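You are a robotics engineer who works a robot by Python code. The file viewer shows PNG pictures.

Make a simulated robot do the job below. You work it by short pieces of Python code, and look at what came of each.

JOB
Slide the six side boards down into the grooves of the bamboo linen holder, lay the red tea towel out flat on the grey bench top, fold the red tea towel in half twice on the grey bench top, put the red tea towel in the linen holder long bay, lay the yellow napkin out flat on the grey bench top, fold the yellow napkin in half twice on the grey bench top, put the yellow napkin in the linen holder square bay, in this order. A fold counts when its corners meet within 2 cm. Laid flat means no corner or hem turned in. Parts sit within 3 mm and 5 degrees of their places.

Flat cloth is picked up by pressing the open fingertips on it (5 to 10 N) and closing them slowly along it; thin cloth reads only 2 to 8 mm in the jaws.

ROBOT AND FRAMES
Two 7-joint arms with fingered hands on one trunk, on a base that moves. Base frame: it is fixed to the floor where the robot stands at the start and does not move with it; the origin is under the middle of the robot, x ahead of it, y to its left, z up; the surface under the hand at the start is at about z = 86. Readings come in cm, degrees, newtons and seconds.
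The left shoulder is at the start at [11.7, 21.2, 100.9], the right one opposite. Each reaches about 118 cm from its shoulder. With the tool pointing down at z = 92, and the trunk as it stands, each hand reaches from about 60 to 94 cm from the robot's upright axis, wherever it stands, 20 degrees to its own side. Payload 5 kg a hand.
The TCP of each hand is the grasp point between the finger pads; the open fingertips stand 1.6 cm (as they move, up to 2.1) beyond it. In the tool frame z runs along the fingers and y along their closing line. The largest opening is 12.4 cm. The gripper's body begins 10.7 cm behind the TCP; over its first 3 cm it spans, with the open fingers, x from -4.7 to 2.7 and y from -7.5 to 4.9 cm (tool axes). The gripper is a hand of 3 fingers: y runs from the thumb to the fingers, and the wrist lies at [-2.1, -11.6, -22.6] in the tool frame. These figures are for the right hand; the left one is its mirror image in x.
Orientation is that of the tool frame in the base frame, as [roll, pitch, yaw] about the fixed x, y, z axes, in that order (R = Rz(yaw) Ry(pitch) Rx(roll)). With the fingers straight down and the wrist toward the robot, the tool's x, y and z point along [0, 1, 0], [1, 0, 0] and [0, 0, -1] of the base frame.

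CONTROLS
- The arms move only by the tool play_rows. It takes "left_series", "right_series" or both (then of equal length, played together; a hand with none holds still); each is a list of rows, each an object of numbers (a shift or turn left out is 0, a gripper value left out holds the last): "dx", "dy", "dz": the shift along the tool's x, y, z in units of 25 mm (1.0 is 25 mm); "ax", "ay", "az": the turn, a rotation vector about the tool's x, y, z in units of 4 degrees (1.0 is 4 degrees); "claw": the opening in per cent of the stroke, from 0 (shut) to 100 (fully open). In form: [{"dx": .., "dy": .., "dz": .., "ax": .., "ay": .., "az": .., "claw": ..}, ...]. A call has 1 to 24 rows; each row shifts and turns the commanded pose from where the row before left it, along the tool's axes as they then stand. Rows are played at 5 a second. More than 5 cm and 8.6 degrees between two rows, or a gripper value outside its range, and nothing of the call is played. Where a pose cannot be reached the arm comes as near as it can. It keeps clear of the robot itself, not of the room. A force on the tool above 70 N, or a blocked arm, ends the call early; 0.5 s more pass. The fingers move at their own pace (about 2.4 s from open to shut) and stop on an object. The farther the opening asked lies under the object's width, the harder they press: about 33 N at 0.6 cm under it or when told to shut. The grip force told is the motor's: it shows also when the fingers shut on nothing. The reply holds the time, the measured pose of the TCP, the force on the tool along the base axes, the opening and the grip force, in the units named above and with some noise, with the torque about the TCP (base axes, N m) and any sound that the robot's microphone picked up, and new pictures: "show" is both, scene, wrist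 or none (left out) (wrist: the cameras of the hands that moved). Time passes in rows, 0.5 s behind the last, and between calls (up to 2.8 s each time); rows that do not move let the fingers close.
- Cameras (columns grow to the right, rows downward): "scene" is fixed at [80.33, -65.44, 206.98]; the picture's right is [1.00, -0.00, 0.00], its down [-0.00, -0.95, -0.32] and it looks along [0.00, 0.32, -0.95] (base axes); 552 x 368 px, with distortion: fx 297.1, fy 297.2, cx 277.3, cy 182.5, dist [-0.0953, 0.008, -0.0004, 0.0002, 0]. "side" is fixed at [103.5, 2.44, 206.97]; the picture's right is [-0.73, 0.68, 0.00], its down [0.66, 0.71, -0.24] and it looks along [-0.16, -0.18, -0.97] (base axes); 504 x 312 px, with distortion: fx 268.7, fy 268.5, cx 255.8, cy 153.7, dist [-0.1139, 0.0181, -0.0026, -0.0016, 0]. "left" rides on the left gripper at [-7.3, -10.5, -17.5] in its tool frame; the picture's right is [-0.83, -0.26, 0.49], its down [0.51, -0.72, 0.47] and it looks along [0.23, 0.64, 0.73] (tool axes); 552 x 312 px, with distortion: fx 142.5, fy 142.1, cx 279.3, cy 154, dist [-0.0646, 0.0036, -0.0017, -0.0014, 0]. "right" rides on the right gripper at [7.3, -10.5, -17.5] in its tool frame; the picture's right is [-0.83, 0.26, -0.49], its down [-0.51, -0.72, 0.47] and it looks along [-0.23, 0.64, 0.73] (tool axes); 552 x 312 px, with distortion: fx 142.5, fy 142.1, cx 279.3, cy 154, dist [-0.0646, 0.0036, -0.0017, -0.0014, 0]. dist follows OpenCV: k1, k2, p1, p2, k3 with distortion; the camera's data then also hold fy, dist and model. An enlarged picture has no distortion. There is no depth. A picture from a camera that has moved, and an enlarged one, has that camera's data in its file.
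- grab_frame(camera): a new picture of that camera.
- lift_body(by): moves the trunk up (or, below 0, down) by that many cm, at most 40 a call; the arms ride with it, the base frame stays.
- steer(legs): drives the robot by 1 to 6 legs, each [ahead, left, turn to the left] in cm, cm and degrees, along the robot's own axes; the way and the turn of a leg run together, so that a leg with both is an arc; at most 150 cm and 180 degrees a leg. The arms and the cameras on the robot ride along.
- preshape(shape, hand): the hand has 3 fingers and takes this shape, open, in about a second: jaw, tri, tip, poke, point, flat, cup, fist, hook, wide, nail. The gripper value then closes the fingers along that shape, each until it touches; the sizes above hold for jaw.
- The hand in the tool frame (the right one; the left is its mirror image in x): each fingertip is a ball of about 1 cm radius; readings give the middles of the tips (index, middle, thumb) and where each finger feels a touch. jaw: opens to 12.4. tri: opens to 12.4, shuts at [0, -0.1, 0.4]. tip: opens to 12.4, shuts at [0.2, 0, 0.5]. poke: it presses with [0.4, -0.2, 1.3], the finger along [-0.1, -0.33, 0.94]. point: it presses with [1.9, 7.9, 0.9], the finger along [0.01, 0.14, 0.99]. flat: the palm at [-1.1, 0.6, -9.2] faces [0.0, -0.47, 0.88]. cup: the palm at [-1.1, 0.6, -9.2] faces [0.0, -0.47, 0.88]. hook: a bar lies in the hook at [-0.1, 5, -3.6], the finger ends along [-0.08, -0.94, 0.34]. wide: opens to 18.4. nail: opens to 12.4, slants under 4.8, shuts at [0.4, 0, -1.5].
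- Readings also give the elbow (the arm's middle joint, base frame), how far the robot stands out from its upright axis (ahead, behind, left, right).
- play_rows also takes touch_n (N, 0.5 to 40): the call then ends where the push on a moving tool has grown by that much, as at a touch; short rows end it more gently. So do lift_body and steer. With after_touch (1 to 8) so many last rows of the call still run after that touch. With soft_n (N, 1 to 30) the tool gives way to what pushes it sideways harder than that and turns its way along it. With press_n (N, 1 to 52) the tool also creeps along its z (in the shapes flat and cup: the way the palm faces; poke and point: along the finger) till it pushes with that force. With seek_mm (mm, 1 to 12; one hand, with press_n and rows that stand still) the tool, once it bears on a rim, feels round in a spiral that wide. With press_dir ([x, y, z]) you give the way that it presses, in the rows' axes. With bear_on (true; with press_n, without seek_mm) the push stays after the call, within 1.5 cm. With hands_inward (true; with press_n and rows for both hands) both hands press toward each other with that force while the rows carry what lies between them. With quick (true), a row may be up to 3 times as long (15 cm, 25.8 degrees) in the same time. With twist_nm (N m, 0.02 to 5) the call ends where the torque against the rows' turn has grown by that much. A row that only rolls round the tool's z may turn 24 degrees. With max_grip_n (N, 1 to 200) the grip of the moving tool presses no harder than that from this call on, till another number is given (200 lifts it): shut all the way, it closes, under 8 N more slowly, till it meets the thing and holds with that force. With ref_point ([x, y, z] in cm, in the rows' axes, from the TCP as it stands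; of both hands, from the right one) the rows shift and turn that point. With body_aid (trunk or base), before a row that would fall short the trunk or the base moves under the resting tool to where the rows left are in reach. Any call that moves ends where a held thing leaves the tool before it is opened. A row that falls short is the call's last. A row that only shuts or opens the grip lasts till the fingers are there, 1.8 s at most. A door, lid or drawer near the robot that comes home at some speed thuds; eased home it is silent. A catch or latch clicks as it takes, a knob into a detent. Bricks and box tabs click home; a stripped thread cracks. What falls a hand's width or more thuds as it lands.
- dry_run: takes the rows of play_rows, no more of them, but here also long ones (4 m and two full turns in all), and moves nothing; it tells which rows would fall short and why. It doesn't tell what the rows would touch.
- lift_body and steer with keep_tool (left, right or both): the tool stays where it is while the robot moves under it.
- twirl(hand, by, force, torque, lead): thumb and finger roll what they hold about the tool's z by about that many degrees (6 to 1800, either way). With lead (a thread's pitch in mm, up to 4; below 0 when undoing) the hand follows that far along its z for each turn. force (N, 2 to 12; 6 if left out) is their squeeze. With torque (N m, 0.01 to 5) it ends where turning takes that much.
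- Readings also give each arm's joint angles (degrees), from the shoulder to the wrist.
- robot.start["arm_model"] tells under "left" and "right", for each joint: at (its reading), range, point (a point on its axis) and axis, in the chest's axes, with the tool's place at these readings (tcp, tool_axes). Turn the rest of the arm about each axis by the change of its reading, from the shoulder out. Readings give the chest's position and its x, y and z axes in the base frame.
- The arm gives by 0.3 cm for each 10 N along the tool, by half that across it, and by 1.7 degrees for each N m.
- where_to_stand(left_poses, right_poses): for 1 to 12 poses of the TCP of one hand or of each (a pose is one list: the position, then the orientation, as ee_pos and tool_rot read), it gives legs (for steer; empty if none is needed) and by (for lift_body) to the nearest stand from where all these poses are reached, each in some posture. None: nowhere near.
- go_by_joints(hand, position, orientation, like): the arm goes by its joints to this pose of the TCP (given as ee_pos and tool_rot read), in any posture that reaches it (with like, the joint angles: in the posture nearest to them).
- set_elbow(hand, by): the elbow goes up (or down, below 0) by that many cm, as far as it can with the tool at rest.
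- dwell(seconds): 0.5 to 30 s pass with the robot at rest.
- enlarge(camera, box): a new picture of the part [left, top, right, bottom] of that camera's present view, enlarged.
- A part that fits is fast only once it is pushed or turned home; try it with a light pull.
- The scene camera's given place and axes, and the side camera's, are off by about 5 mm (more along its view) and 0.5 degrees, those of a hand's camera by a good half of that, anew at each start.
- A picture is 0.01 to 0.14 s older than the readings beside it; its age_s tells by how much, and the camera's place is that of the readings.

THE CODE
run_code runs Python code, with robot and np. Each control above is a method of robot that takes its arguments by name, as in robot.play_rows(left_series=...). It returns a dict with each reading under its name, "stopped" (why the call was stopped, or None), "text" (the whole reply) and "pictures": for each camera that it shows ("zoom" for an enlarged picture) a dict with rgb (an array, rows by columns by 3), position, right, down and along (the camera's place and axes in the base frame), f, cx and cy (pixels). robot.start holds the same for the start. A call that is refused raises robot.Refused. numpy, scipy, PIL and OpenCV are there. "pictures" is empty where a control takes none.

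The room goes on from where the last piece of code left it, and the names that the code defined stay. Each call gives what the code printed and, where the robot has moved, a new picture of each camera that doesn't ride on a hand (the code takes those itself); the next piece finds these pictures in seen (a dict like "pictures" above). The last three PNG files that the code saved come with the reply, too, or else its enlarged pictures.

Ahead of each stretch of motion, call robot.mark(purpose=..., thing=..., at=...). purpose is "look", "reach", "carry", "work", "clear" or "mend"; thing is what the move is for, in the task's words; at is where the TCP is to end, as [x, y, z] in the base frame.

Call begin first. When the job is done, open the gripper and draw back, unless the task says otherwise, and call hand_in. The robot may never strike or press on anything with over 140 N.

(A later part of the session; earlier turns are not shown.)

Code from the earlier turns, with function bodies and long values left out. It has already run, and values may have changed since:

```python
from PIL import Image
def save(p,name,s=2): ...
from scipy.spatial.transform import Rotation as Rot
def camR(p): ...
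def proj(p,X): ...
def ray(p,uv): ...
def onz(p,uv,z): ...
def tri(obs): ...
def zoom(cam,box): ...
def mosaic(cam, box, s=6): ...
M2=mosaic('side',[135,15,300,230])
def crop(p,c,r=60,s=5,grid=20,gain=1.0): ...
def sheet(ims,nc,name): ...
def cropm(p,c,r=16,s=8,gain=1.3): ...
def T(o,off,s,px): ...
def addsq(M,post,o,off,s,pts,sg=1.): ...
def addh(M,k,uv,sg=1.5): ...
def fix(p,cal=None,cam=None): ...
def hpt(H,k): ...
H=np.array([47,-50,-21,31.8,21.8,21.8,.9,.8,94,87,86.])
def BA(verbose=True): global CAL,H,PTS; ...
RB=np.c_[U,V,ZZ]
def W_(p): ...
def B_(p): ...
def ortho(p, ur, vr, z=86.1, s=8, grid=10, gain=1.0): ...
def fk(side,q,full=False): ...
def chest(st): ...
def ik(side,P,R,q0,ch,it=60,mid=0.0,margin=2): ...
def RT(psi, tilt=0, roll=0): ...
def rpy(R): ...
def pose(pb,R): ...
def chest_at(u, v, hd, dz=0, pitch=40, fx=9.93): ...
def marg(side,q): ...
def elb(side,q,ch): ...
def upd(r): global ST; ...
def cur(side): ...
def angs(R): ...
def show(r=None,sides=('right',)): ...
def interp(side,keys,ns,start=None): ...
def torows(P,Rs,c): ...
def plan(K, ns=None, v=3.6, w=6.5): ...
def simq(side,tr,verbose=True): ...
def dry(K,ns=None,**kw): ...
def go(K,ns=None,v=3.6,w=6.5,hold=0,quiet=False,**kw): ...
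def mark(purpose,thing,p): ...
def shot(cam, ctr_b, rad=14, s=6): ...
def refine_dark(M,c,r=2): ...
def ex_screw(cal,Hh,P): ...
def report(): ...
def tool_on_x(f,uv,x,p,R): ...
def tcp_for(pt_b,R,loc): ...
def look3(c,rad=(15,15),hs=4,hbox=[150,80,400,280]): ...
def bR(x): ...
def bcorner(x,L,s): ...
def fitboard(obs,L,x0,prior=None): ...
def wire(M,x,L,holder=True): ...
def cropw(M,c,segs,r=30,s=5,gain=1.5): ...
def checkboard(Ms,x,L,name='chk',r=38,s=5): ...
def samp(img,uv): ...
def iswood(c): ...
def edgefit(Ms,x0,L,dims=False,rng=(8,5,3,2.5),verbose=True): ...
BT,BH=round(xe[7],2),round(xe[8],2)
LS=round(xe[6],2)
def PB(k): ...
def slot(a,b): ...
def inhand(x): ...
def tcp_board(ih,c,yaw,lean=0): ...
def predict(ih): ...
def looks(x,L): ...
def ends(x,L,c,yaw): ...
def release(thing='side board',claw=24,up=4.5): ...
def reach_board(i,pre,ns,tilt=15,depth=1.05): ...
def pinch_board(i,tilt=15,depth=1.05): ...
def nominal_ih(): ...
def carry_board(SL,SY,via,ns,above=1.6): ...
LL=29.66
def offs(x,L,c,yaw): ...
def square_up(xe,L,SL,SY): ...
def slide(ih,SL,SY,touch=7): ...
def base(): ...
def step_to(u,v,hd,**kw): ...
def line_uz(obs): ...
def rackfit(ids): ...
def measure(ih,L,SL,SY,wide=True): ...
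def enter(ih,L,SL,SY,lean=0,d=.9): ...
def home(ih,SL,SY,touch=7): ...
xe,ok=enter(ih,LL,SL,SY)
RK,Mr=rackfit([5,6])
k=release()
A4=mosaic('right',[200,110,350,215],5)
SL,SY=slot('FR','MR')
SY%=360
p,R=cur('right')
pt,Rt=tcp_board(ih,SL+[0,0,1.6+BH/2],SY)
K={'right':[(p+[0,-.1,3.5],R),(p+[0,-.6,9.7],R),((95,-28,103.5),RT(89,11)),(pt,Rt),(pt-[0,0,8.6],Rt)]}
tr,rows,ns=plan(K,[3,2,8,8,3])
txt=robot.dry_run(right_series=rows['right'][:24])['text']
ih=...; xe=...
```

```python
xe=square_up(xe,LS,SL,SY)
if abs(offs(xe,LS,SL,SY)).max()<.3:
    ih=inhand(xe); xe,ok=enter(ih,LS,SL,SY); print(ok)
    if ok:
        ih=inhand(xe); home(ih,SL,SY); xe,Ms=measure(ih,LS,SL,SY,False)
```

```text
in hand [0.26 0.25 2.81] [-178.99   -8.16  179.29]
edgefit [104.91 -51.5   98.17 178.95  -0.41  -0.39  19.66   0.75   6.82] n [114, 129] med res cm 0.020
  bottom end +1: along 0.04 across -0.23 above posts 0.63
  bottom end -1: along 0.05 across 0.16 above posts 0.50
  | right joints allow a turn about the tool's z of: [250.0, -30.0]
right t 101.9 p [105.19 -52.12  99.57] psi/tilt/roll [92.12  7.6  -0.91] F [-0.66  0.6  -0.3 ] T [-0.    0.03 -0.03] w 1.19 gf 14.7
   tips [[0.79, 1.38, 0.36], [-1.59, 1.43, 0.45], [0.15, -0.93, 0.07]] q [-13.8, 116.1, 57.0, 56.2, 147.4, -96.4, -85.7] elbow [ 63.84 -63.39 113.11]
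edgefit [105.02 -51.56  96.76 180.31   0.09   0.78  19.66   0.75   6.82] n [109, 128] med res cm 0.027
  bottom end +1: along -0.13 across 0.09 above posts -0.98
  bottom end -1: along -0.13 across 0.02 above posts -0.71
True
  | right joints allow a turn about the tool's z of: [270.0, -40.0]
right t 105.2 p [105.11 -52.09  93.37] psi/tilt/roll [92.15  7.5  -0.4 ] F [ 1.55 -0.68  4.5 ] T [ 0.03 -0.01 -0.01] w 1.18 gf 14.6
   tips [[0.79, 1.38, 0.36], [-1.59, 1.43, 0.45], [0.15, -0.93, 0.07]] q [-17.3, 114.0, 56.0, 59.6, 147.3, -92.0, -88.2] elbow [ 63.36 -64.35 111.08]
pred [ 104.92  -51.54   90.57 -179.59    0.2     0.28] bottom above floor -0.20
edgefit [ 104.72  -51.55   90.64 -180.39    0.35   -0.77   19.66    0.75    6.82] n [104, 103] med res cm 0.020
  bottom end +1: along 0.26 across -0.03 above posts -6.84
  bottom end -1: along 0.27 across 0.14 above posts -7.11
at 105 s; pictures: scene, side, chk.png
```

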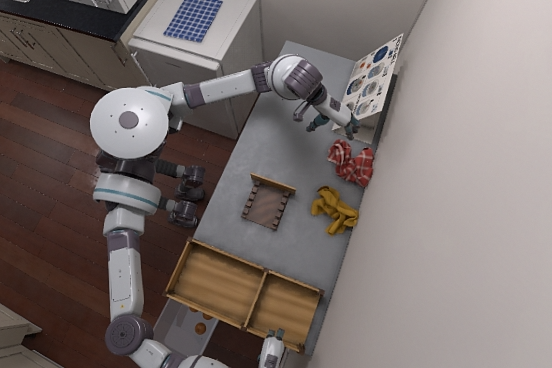

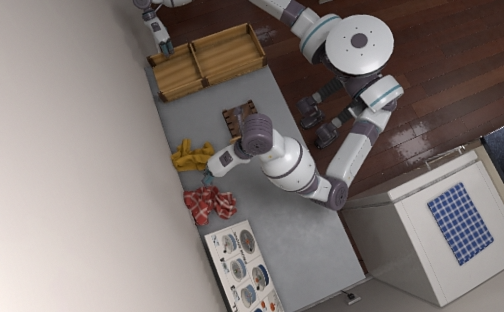

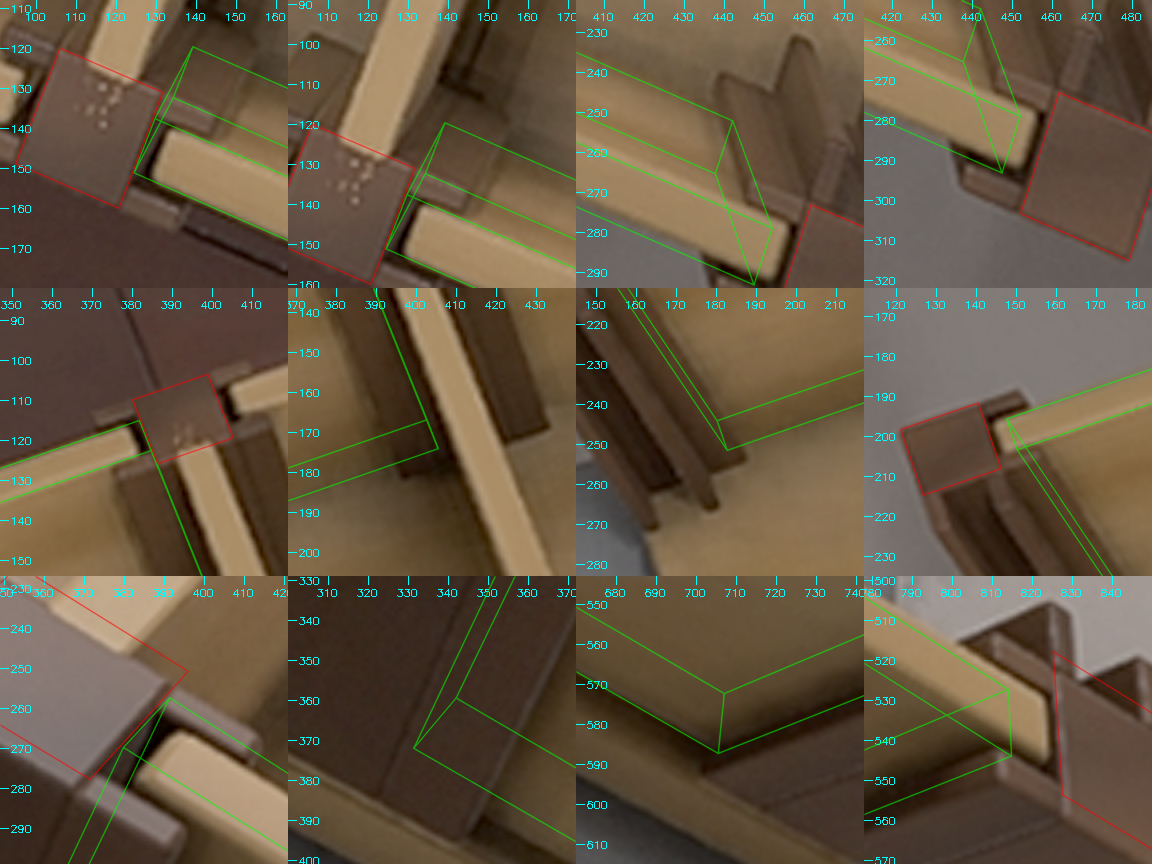

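```python
RK[6]=(np.array([83.8,3.3,90.4,0,0,0]),None); RK,Mr=rackfit([6])
top=RK[6][1]; R1=RT(90,22)
pb=tcp_for((top[0]-.1,top[1]+1.1,92.5),R1,(0,1.35,.38)); print(pb)
dry({'right':[((105,-52,98),None),((93,-24,101),RT(90,16)),(pb+[0,0,4],R1),(pb,R1)]})
k=release(); go({'right':k},ns=[2,3],quiet=True)
mark('reach','side board',pb)
r=go({'right':[((93,-24,101),RT(90,16)),(pb+[0,0,4.2],R1)]},ns=[8,8],hold=1,quiet=True)
r=go({'right':[(pb+[0,0,2],R1),(pb,R1)]},ns=[3,4],touch_n=5)
A4=mosaic('right',[200,110,350,215],5); save(A4,'a4',1.3)
```

```text
6 [83.66  3.42 90.26  0.1  -0.14 -0.73] top [83.63  3.38 93.82]
[83.53  3.09 92.35]
ns [2 9 9 2]
right sim: max err 0.00 min margin 18 elbow zmin 109 end q [-32. 124.  79. 120. 125. -33. -28.] elbow [ 70.94 -57.87 109.33]
every row is in reach
right fingertips at the last pose, as now bent (base frame): [[78.9, -25.6, 92.4], [81.1, -26.5, 92.4], [78.7, -27.9, 91.9]]
  | right joints allow a turn about the tool's z of: [30.0, -110.0]
right t 114.2 p [83.51  3.07 92.29] psi/tilt/roll [90.12 22.   -0.32] F [-0.17  0.15 -0.2 ] T [-0.01  0.03  0.  ] w 2.83 gf 0.1
   tips [[0.79, 2.46, 0.51], [-1.46, 2.43, 0.49], [-0.06, -2.63, 0.44]] q [-16.2, 127.3, 60.5, 120.5, 142.1, -25.3, -42.4] elbow [ 69.68 -56.71 116.49]
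at 114 s; pictures: scene, side, a4.png
```

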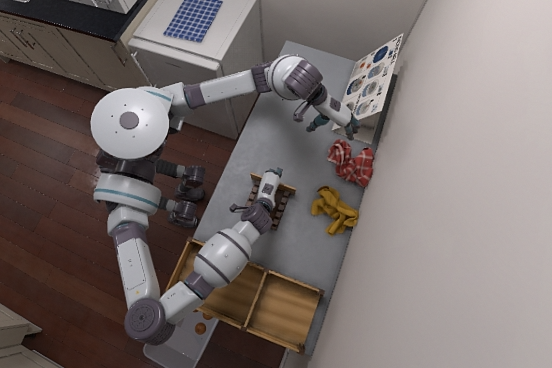

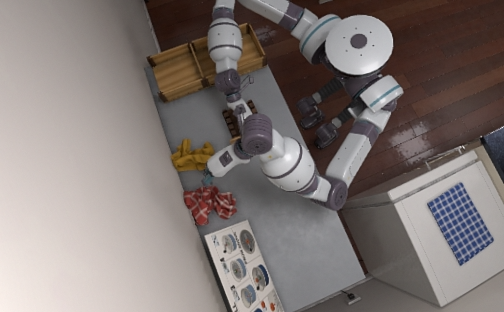

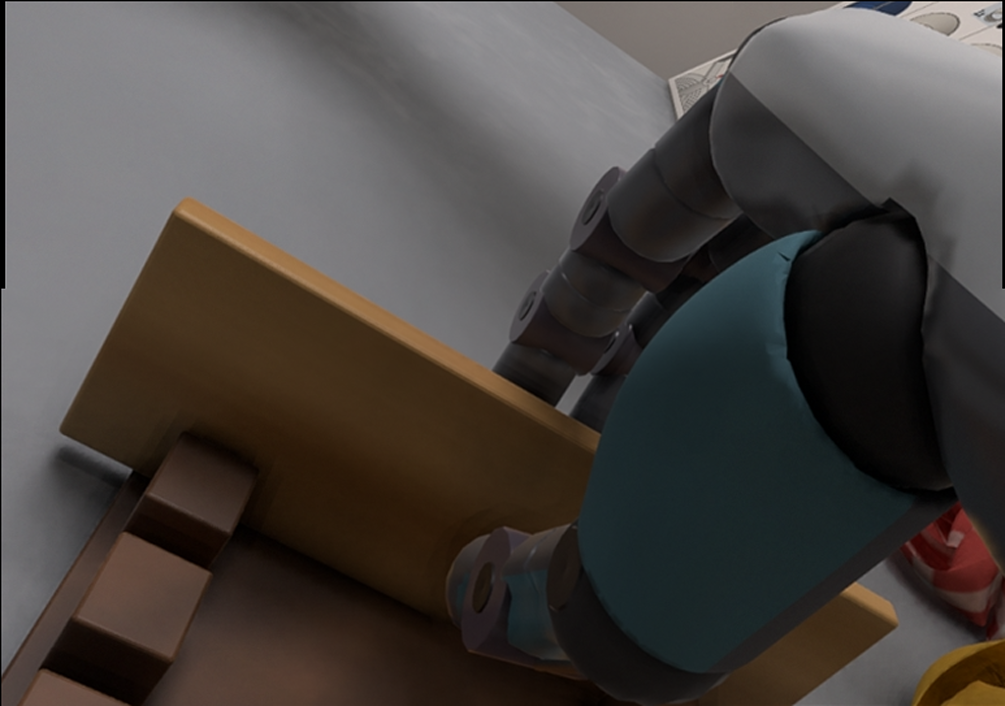

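```python
r=go({'right':[(None,None,0)]},ns=[3],hold=2,max_grip_n=10)
SL,SY=slot('FR','FL'); print(SL,SY)
p,R=cur('right'); mark('carry','side board',(115.4,-40.7,92.9))
K={'right':[(p+[0,-.05,3.5],R),(p+[0,-.8,10],R),((99,-22,104),RT(42,22)),((114.2,-40.7,102.6),RT(0,22))]}
tr,rows,ns=plan(K,[3,2,9,9]); simq('right',tr['right']); txt=robot.dry_run(right_series=rows['right'][:24])['text']; print(ns,txt)
if txt.startswith('every'):
    go(K,ns=[3,2,9,9],hold=1)
    best=None; Ms=None
    for lean in (-8,-12,-16,-20):
        ih=(np.array([0.1,-.12+(lean+9)*.046,2.5]),Rot.from_euler('ZXY',[179,lean,179],degrees=True).as_matrix()); x=predict(ih)
        Ms=Ms or looks(x,LS); xe=edgefit(Ms,x,LS,rng=(12,9,7,5,3,2.5))
    checkboard(Ms,xe,LS,r=36,s=4); save(Ms[2],'a3',1)
```

```text
| right joints allow a turn about the tool's z of: [30.0, -110.0]
right t 116.9 p [83.49  3.04 92.31] psi/tilt/roll [90.08 21.9  -0.22] F [ 0.45 -0.9   0.8 ] T [-0.02  0.02  0.  ] w 0.55 gf 9.8
   tips [[0.76, 1.14, 0.53], [-1.49, 1.16, 0.38], [0.01, -1.29, 0.29]] q [-16.1, 127.3, 60.4, 120.5, 142.1, -25.4, -42.3] elbow [ 69.68 -56.71 116.49]
[115.74 -40.67  94.2 ] 90.08623560696581
right sim: max err 0.00 min margin 21 elbow zmin 110 end q [ -4. 109.  56. 100.  64. -53.  50.] elbow [ 58.56 -67.11 112.53]
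[3 2 9 9] every row is in reach
right fingertips at the last pose, as now bent (base frame): [[93.0, -78.9, 102.6], [92.3, -81.1, 102.7], [90.6, -78.8, 101.8]]
  | right joints allow a turn about the tool's z of: [150.0, -10.0]
right t 122.1 p [113.99 -40.76 102.58] psi/tilt/roll [-0.16 22.1  -0.11] F [-0.16  0.69 -0.4 ] T [-0.03 -0.03  0.  ] w 0.56 gf 9.5
   tips [[0.82, 0.88, 0.52], [-1.45, 1.13, 0.38], [0.02, -1.4, 0.24]] q [22.2, 128.0, 12.1, 100.9, 71.3, -30.8, 64.5] elbow [ 55.49 -60.71 128.16]
edgefit [114.13 -40.71 100.81  92.54 -13.83  -0.73  19.66   0.75   6.82] n [73, 65, 107] med res cm 0.013
edgefit [114.13 -40.71 100.81  92.51 -13.82  -0.71  19.66   0.75   6.82] n [76, 64, 105] med res cm 0.013
edgefit [114.74 -40.64 100.31  92.   -11.97  -0.2   19.66   0.75   6.82] n [20, 23, 121] med res cm 0.019
edgefit [114.18 -40.71 100.3   92.42  -1.77   0.1   19.66   0.75   6.82] n [71, 63, 70] med res cm 0.025
at 122 s; pictures: scene, side, chk.png, a3.png
```

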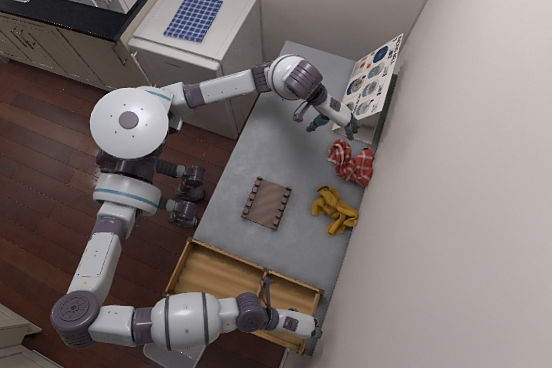

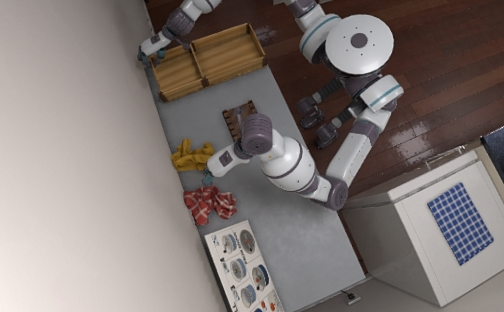

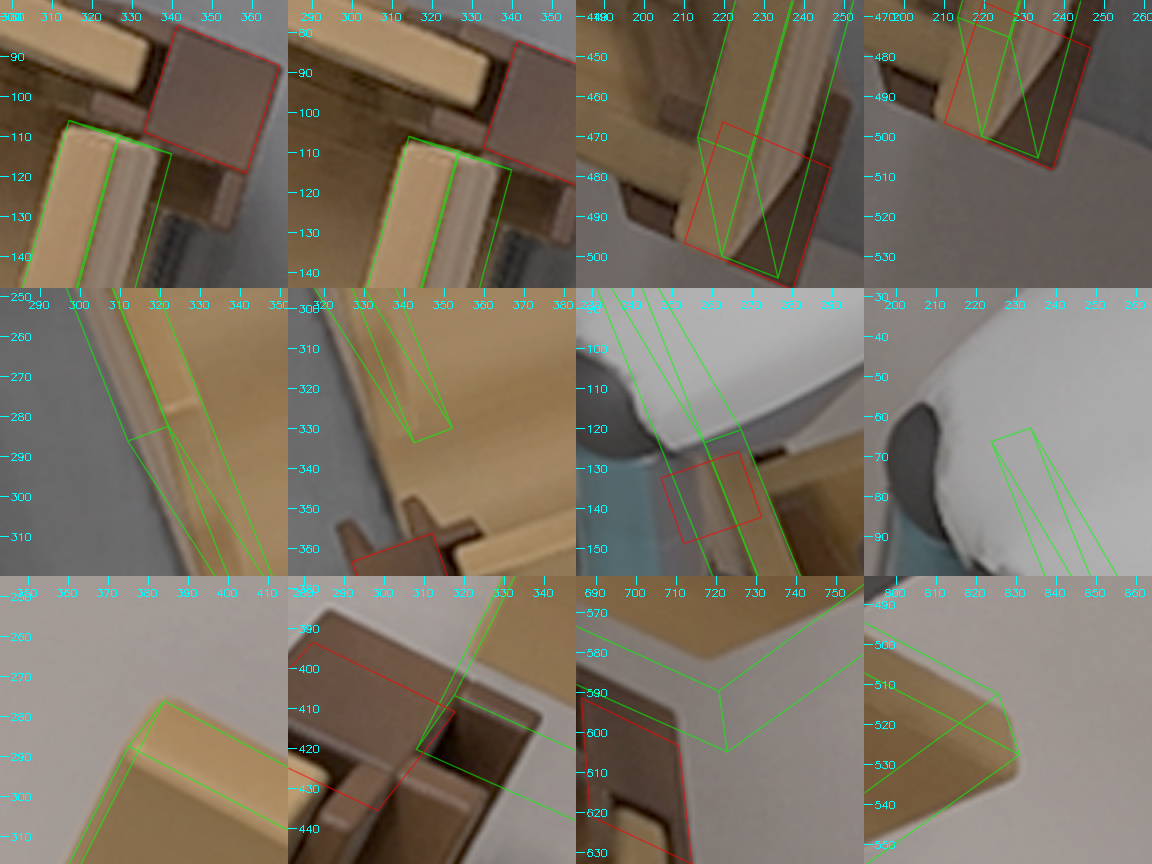

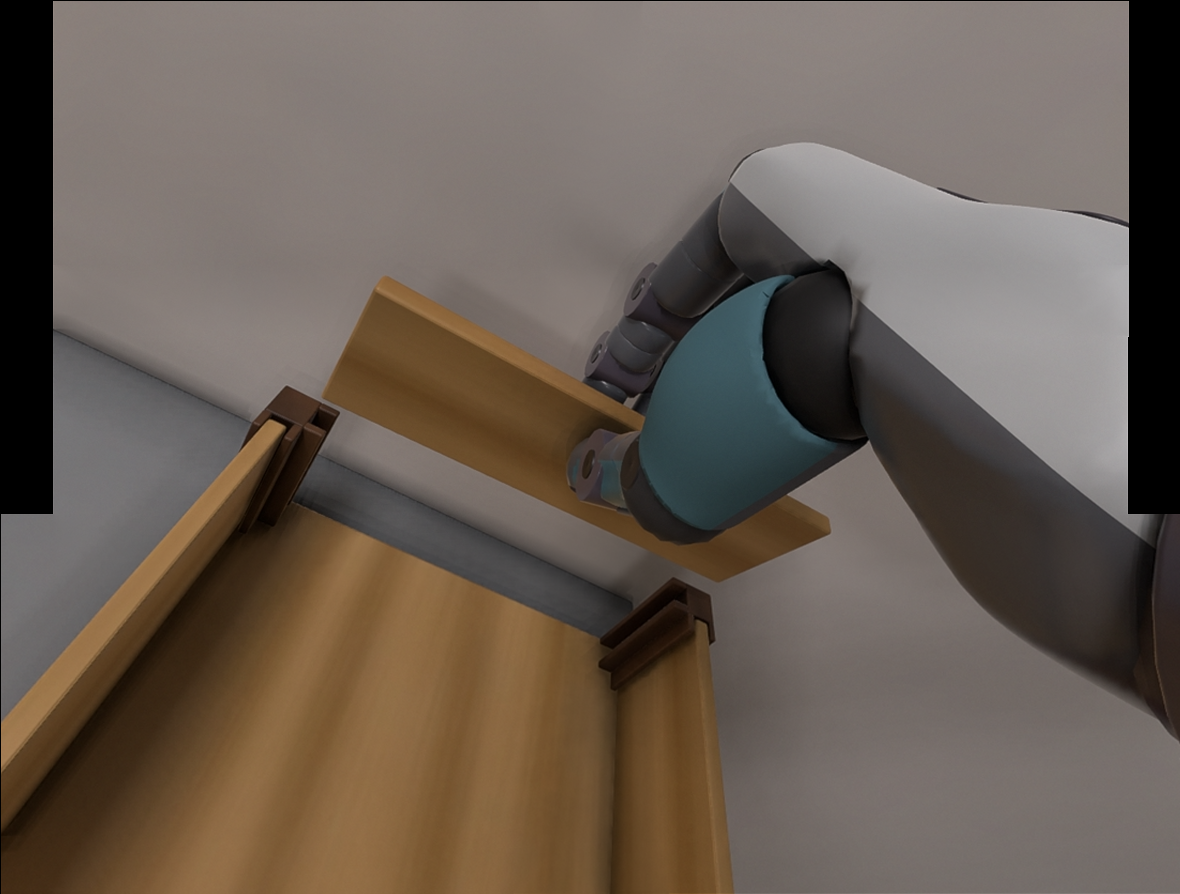

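```python
x=np.array([114.5,-40.7,100.3,92.4,-14,-.5])
xh=edgefit(Ms[2:],x,LS,rng=(14,10,7,5,3,2.5))
xa=edgefit(Ms[:2],np.array([114.13,-40.71,100.81,92.5,-13.8,-.7]),LS,rng=(7,5,3,2.5))
checkboard(Ms,xa,LS,r=36,s=4)
sg=wire(Ms[2],xh,LS)
sheet([cropw(Ms[2],proj(fix(Ms[2]),hpt(H,(k,0,0,0,0,l)))[0],sg,50,6) for k,l in [('FL','t'),('FR','t'),('FL','b'),('FR','b')]],2,'chk2')
```

```text
edgefit [114.55 -40.65 100.47  92.66 -12.6   -0.77  19.66   0.75   6.82] n [121] med res cm 0.008
edgefit [114.14 -40.72 100.47  92.47 -13.18  -0.75  19.66   0.75   6.82] n [72, 65] med res cm 0.021
at 122 s; pictures: chk.png, chk2.png
```

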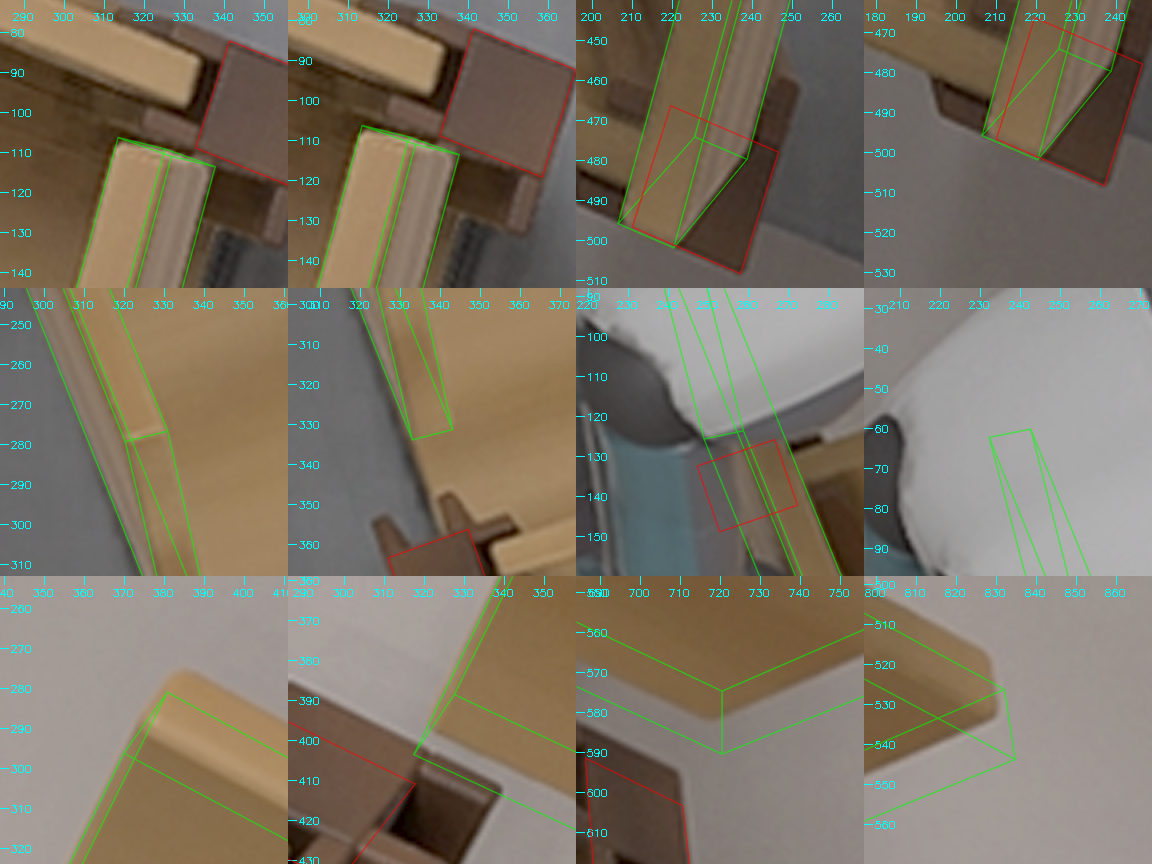

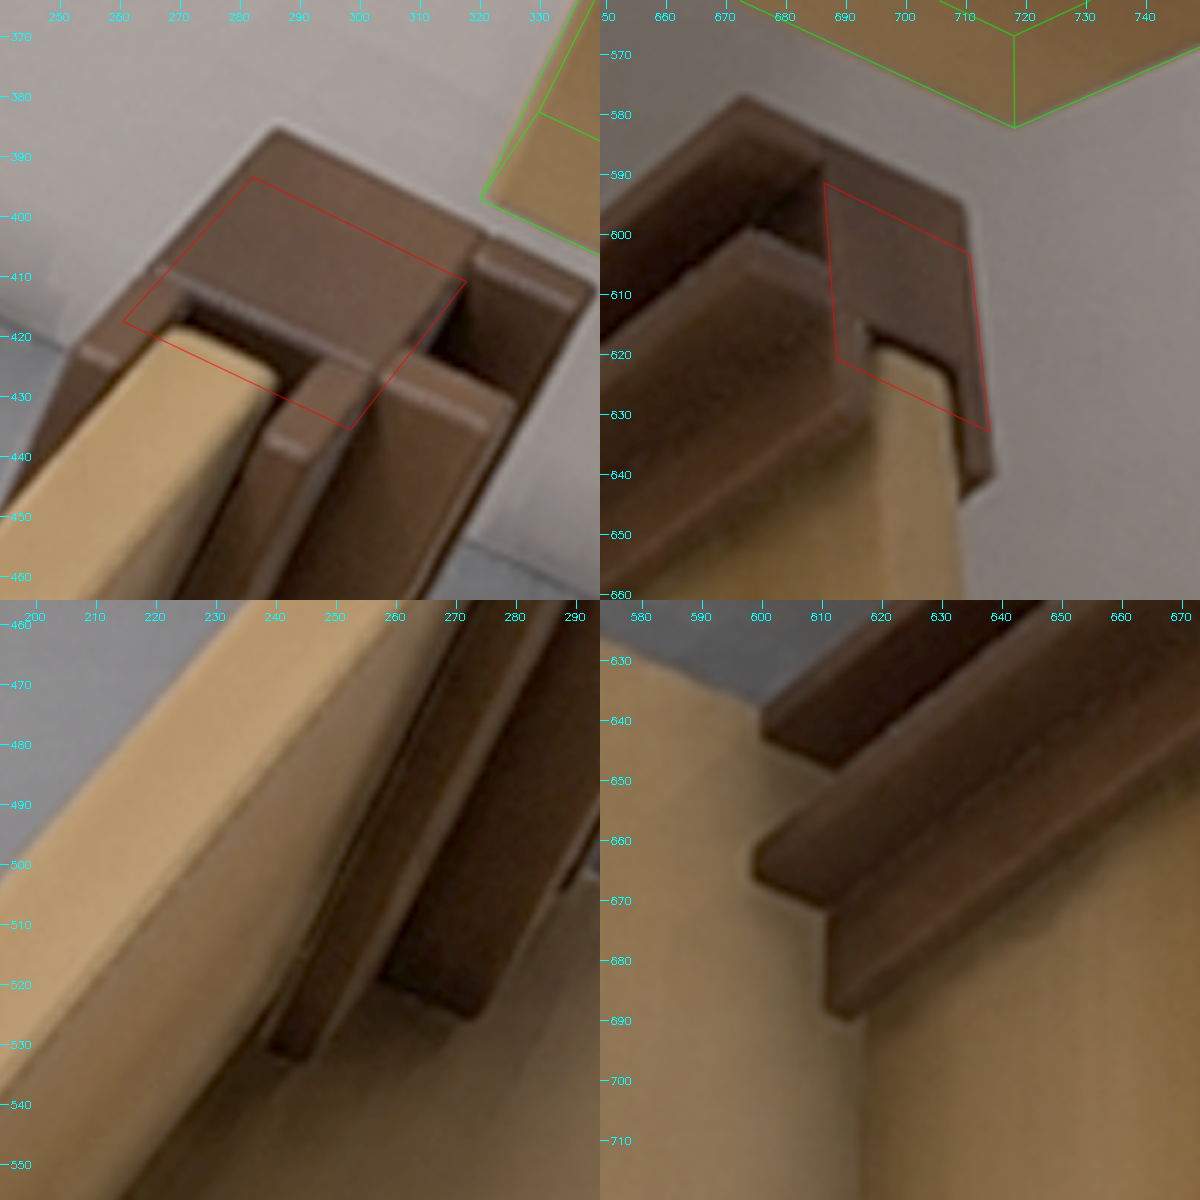

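```python
def shifted(M,d):
    f=dict(fix(M)); f['position']=f['position']+W_(d); return f
HOFF=np.array([-.41,-.06,0])
xe=edgefit(Ms[:2]+[shifted(Ms[2],HOFF)],xa,LS,rng=(5,3,2.5))
ih=inhand(xe); print(ih[0],Rot.from_matrix(ih[1]).as_euler('ZXY',degrees=True))
def tcp_lean(ih,d,lean):
    # lower edge d below the post tops; board plane through the groove's middle at half that depth
    up=bR(np.r_[0,0,0,SY,lean,0])[:,2]
    piv=np.array([SL[0],SL[1],H[8]-max(d,0)/2+max(-d,0)])
    bot=piv-up*max(d,0)/2
    return tcp_board(ih,bot+up*BH/2,SY,lean)
def knuckle_u(p,R): return (p+B_(R@np.array([-1.5,5.0,-3.5])))[0]+1.15+HOFF[0]
p,R=tcp_lean(ih,-.6,-7); print(p,angs(R),'knuckle',knuckle_u(p,R),'now',knuckle_u(*cur('right')))
go({'right':[(p,R)]},ns=[4],hold=1,touch_n=3)
def measure3(ih):
    x=predict(ih); Ms=looks(x,LS); Mx=Ms[:2]+(shifted(Ms[2],HOFF),)
    xh=edgefit(Mx[2:],x,LS,rng=(9,6,4,2.5)); xa=edgefit(Mx[:2],xh,LS,rng=(4,3,2.5))
    xe=edgefit(Mx,xh,LS,rng=(4,3,2.5)); ends(xe,LS,SL,SY); checkboard(Mx,xe,LS,r=36,s=4); return xe,Mx
xe,Mx=measure3(ih)
```

```text
Traceback (most recent call last):
  File "code52", line 5, in <module>
    xe=edgefit(Ms[:2]+[shifted(Ms[2],HOFF)],xa,LS,rng=(5,3,2.5))
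               ~~~~~~^~~~~~~~~~~~~~~~~~~~~~
TypeError: can only concatenate tuple (not "list") to tuple
at 122 s; pictures: none, as the robot has not moved
```

```python
xe=edgefit(Ms[:2]+(shifted(Ms[2],HOFF),),xa,LS,rng=(5,3,2.5))
ih=inhand(xe); print(ih[0],Rot.from_matrix(ih[1]).as_euler('ZXY',degrees=True))
def tcp_lean(ih,d,lean):
    up=bR(np.r_[0,0,0,SY,lean,0])[:,2]
    piv=np.array([SL[0],SL[1],H[8]-max(d,0)/2+max(-d,0)])
    bot=piv-up*max(d,0)/2
    return tcp_board(ih,bot+up*BH/2,SY,lean)
def knuckle_u(p,R): return (p+B_(R@np.array([-1.5,5.0,-3.5])))[0]+1.15+HOFF[0]
p,R=tcp_lean(ih,-.6,-7); print(p,angs(R),'knuckle',knuckle_u(p,R),'now',knuckle_u(*cur('right')))
assert knuckle_u(p,R)<120.2
go({'right':[(p,R)]},ns=[4],hold=1,touch_n=3)
def measure3(ih):
    x=predict(ih); Ms=looks(x,LS); Mx=Ms[:2]+(shifted(Ms[2],HOFF),)
    xh=edgefit(Mx[2:],x,LS,rng=(9,6,4,2.5)); xa=edgefit(Mx[:2],xh,LS,rng=(4,3,2.5))
    xe=edgefit(Mx,xh,LS,rng=(4,3,2.5)); ends(xe,LS,SL,SY); checkboard(Mx,xe,LS,r=36,s=4); return xe,Mx
xe,Mx=measure3(ih)
```

```text
edgefit [114.13 -40.71 100.47  92.54 -12.88  -0.72  19.66   0.75   6.82] n [75, 67, 121] med res cm 0.019
[ 0.05 -0.67  2.01] [177.32  -9.19 178.14]
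[115.41 -40.68 100.3 ] [-2.4  16.26 -1.14] knuckle 119.89628213576457 now 118.04345248499214
  | right joints allow a turn about the tool's z of: [150.0, -180.0]
right t 123.6 p [115.54 -40.62 100.23] psi/tilt/roll [-2.15 16.3  -1.25] F [ 0.78 -0.34 -0.8 ] T [-0.05 -0.02  0.02] w 0.56 gf 9.4
   tips [[0.82, 0.88, 0.52], [-1.45, 1.13, 0.38], [0.02, -1.4, 0.24]] q [17.0, 131.7, 13.4, 96.4, 80.5, -32.7, 59.3] elbow [ 58.23 -57.78 129.24]
edgefit [115.35 -40.63  97.96  90.53  -6.96  -0.06  19.66   0.75   6.82] n [119] med res cm 0.012
edgefit [115.41 -40.66  98.09  90.34  -6.72   0.42  19.66   0.75   6.82] n [98, 121] med res cm 0.019
edgefit [115.44 -40.65  97.86  90.3   -6.78   0.11  19.66   0.75   6.82] n [98, 117, 122] med res cm 0.022
  bottom end +1: along 0.01 across -0.06 above posts 0.26
  bottom end -1: along 0.02 across -0.13 above posts 0.30
at 124 s; pictures: scene, side, chk.png
```

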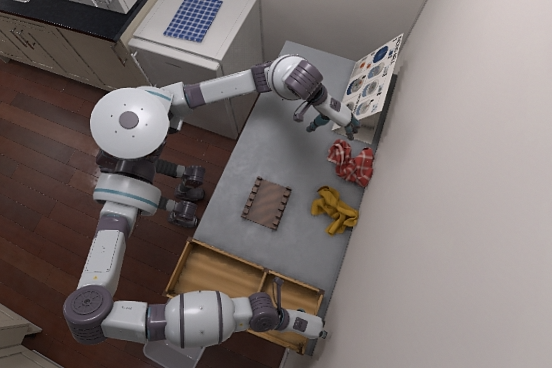

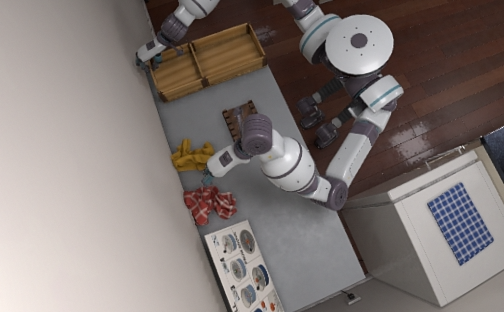

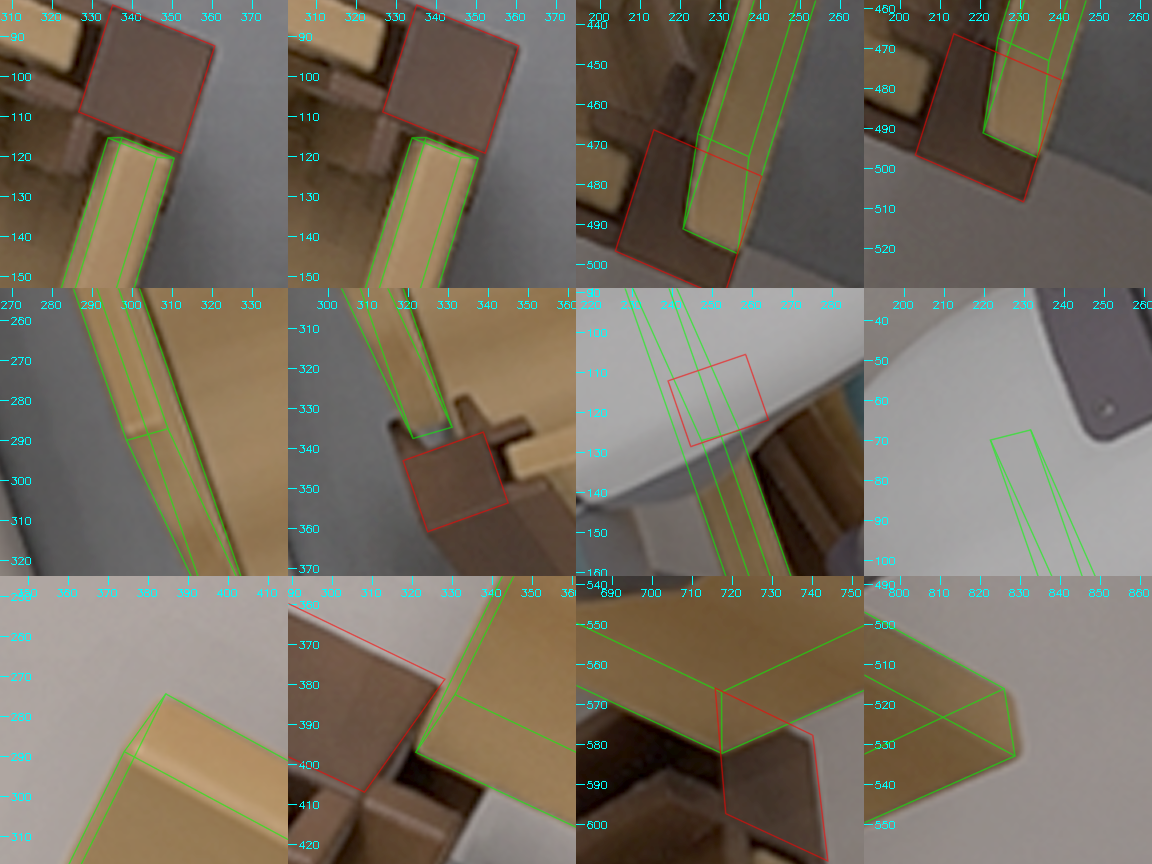

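```python
xe[2]+=.1
ih=inhand(xe); mark('work','side board',(115.9,-40.7,92.7))
k=[tcp_lean(ih,-.2,-7),tcp_lean(ih,1.8,-6.5)]; print([knuckle_u(*a) for a in k])
r=go({'right':k},ns=[2,5],touch_n=3)
xe,Mx=measure3(ih)
```

```text
[np.float64(119.88761908976582), np.float64(120.08062875685762)]
STOPPED: stopped in row 7 (right hand): the force on the tool changed by as much as was asked; the commanded pose now lies on the row's line, as far along as the tool got
  | right joints allow a turn about the tool's z of: [150.0, -190.0]
  | stopped in row 7 (right hand): the force on the tool changed by as much as was asked; the commanded pose now lies on the row's line, as far along as the tool got
right t 126.0 p [115.5  -40.75  98.23] psi/tilt/roll [-2.67 15.8  -0.83] F [ 1.56 -0.15  0.6 ] T [0.02 0.03 0.05] w 0.54 gf 10.0
   tips [[0.95, 1.01, 0.46], [-1.64, 1.22, 0.42], [-0.07, -1.3, 0.32]] q [15.8, 131.4, 13.2, 96.9, 78.5, -32.3, 61.7] elbow [ 58.8  -58.25 128.67]
edgefit [115.47 -40.83  96.15  90.12  -6.85  -0.12  19.66   0.75   6.82] n [113] med res cm 0.012
edgefit [115.44 -40.72  96.14  89.97  -6.64   0.16  19.66   0.75   6.82] n [99, 112] med res cm 0.017
edgefit [115.43 -40.73  96.2   89.94  -6.76   0.24  19.66   0.75   6.82] n [99, 110, 114] med res cm 0.019
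  bottom end +1: along -0.08 across -0.12 above posts -1.43
  bottom end -1: along -0.08 across -0.06 above posts -1.35
at 126 s; pictures: scene, side, chk.png
```

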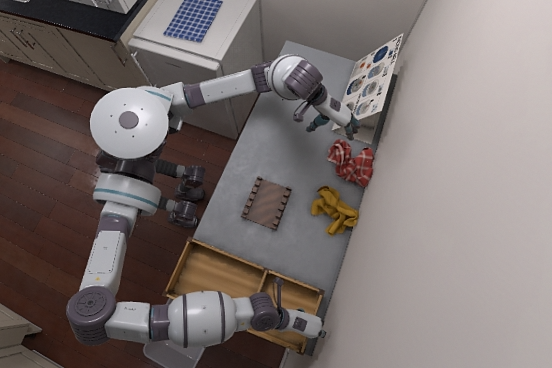

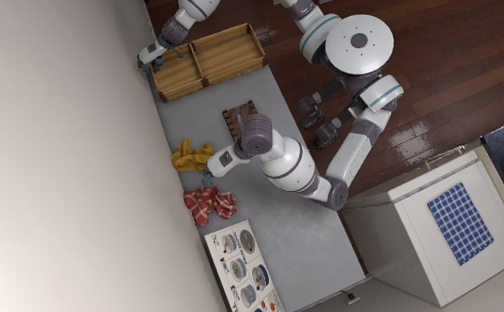

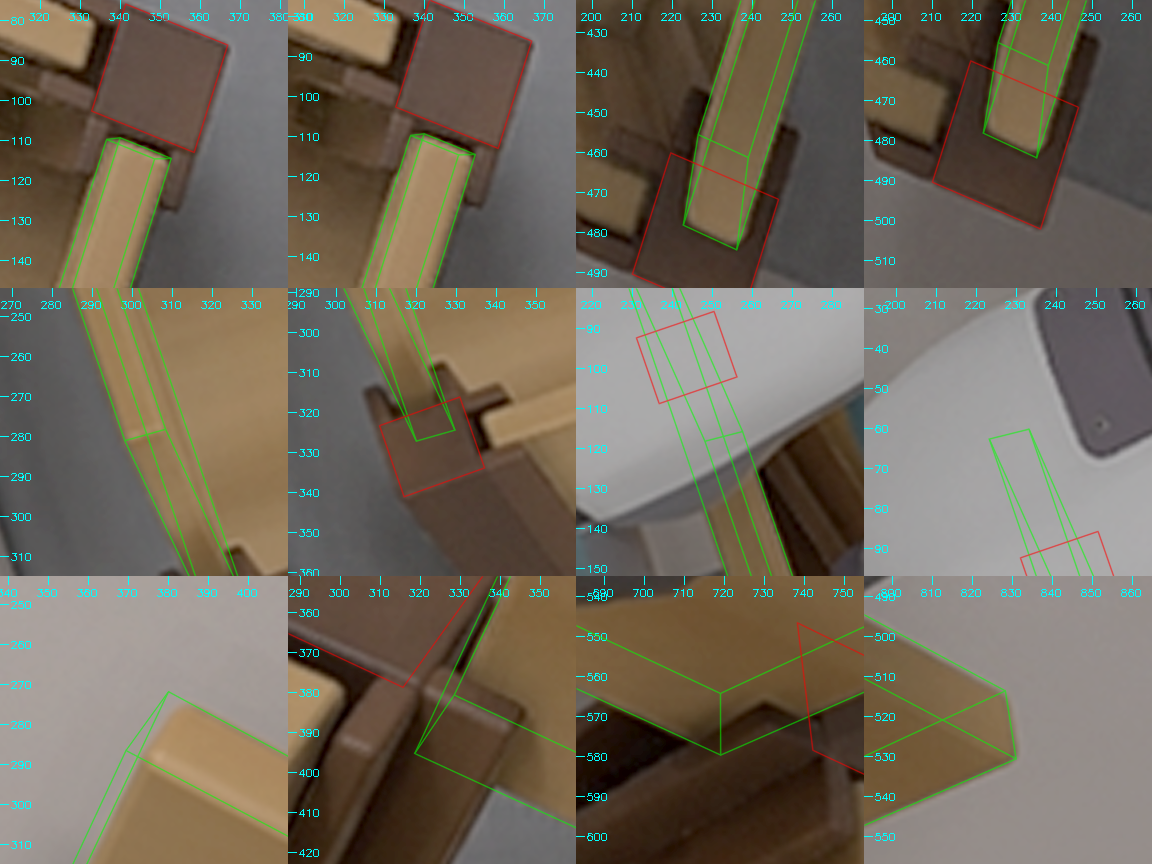

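```python
p,R=cur('right'); G=np.array([-.15,-.1,.4]); g0=p+B_(R@G); a=angs(R); print(g0)
def kk(du,dz,tl):
    Rn=RB@Rot.from_euler('y',-(tl-a[1]),degrees=True).as_matrix()@RB.T@R
    return (tcp_for(g0+[du,.04,dz],Rn,G),Rn)
k=[kk(.28,-1.0,16.5),kk(.45,-2.4,18.5),kk(.52,-4.4,21),kk(.52,-5.8,21)]
print([(angs(b).round(1),round(knuckle_u(a_,b),2)) for a_,b in k])
r=go({'right':k},ns=[3,4,5,5],touch_n=7,max_grip_n=6,hold=1)
x=np.array([115.74,-40.7,xe[2]+(cur('right')[0]+B_(cur('right')[1]@G)-g0)[2],90,-1,0]); print(x)
Ms=looks(x,LS); xe=edgefit(Ms[:2]+(shifted(Ms[2],HOFF),),x,LS,rng=(5,3,2.5)); ends(xe,LS,SL,SY); save(Ms[2],'a3',1); save(Ms[0],'a1',1.3)
```

```text
[115.51 -40.91  97.82]
[(array([-2.7, 16.5, -0.8]), np.float64(120.24)), (array([-2.7, 18.5, -0.7]), np.float64(120.23)), (array([-2.8, 21. , -0.6]), np.float64(120.06)), (array([-2.8, 21. , -0.6]), np.float64(120.06))]
  | right joints allow a turn about the tool's z of: [140.0, -360.0]
right t 129.8 p [115.81 -40.54  92.9 ] psi/tilt/roll [-2.78 21.4  -0.32] F [0.34 0.78 5.  ] T [-0.01  0.04  0.05] w 0.59 gf 5.9
   tips [[0.78, 1.1, 0.57], [-1.57, 1.16, 0.5], [-0.01, -1.34, 0.3]] q [11.0, 125.4, 16.1, 101.4, 54.1, -32.8, 80.0] elbow [ 60.33 -61.   124.21]
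[115.74 -40.7   90.87  90.    -1.     0.  ]
edgefit [115.77 -40.59  90.7   90.02  -0.92   0.14  19.66   0.75   6.82] n [80, 77, 81] med res cm 0.021
  bottom end +1: along 0.07 across -0.10 above posts -6.93
  bottom end -1: along 0.07 across -0.07 above posts -6.88
at 130 s; pictures: scene, side, a3.png, a1.png
```

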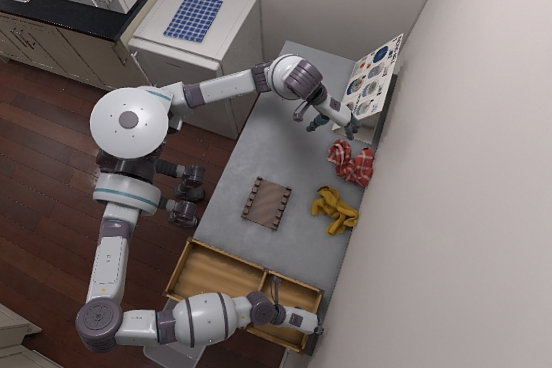

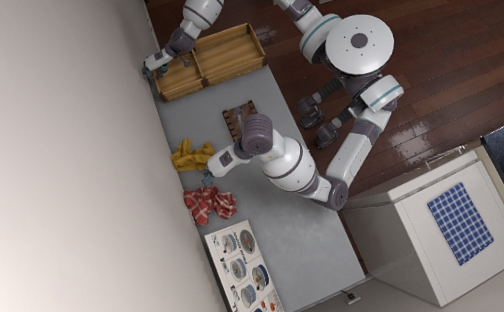

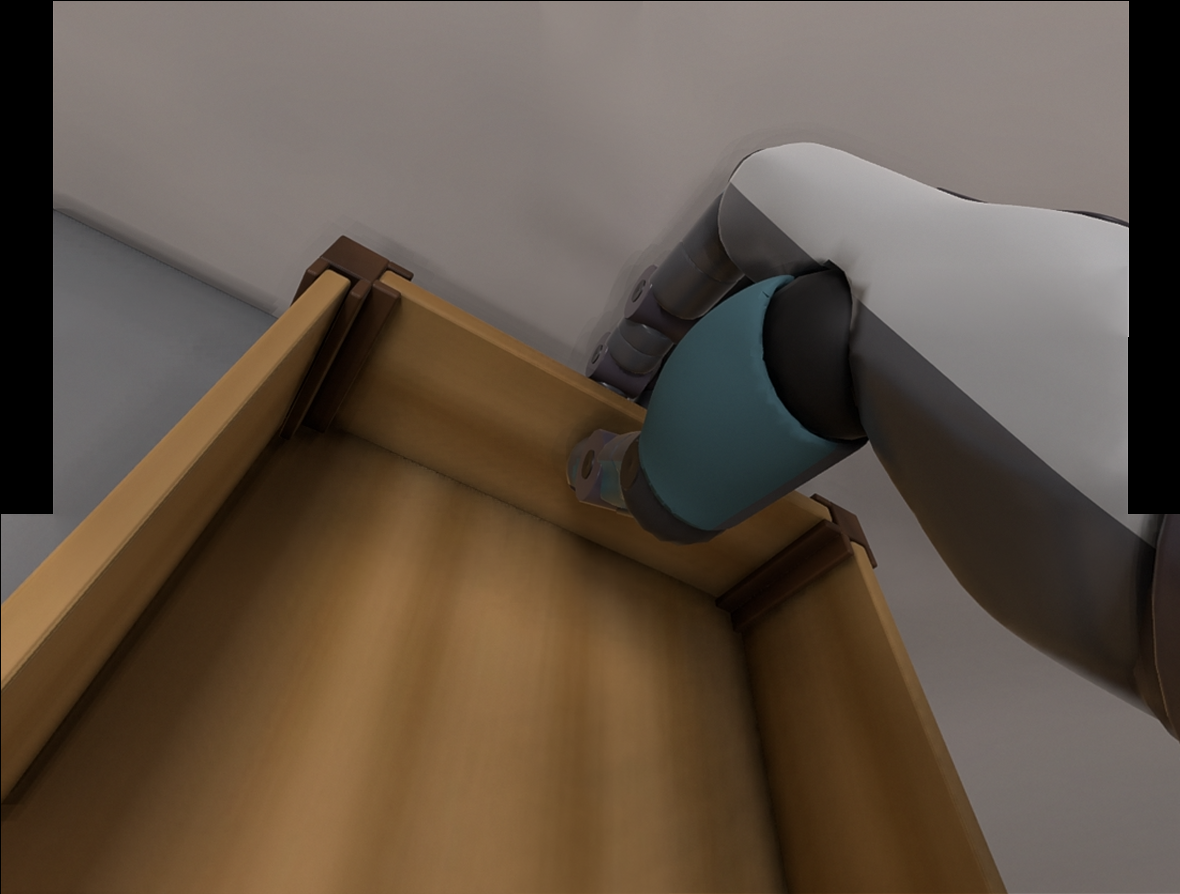

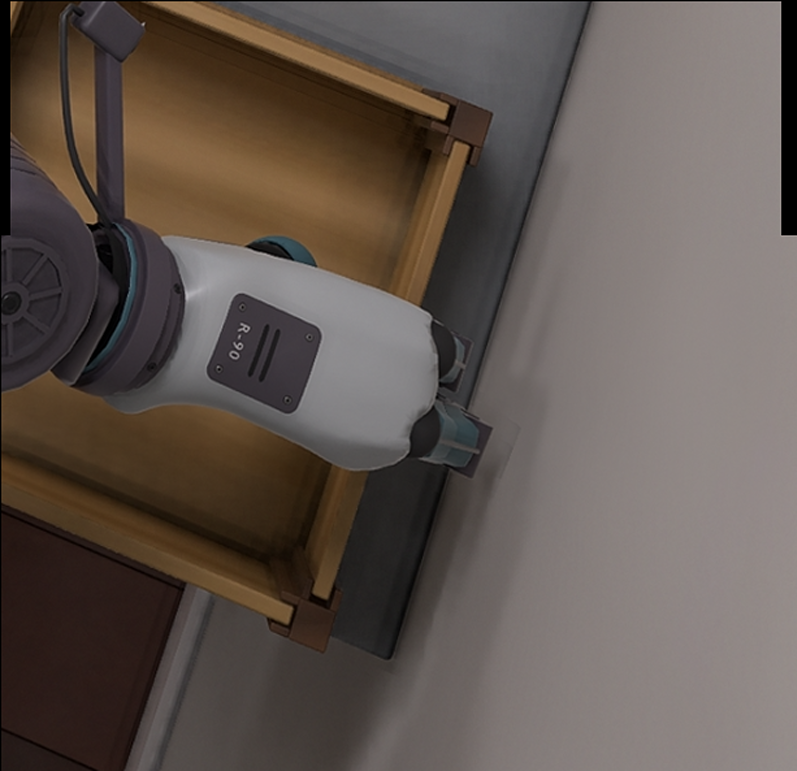

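```python
p,R=cur('right'); mark('clear','side board',(100,-30,106))
r=go({'right':[(p+[-.45,0,0],R,20),(p+[-.7,0,3.8],R,20),((100,-30,106),RT(15,22),30)]},ns=[2,3,7],max_grip_n=200)
Hs=shot('scene',(89,-41,90),(32,15)); Image.fromarray(ortho(fix(Hs),(58,122),(-58,-24),94.2,s=14,grid=0)).save('a1.png')
TL=shot('left',(111,26,88),(12,12),6); save(TL,'a2',1.4)
TS=shot('scene',(111,26,88),(12,12),6)
sheet([crop(M2,(495,1185),175,4,50,1.2),crop(TS,proj(fix(TS),W_((111,26,88)))[0],175,4,50,1.2)],2,'a3')
```

```text
| right joints allow a turn about the tool's z of: [140.0, -10.0]
right t 132.7 p [100.33 -30.06 105.69] psi/tilt/roll [14.74 21.9  -0.11] F [-0.57 -0.76  0.6 ] T [0.02 0.02 0.04] w 3.77 gf 0.1
   tips [[0.8, 2.79, 0.51], [-1.45, 2.87, 0.45], [-0.14, -2.94, 0.29]] q [38.3, 125.9, 9.2, 119.6, 77.0, -31.2, 57.7] elbow [ 47.67 -63.4  129.46]
at 133 s; pictures: scene, side, a1.png, a2.png
```

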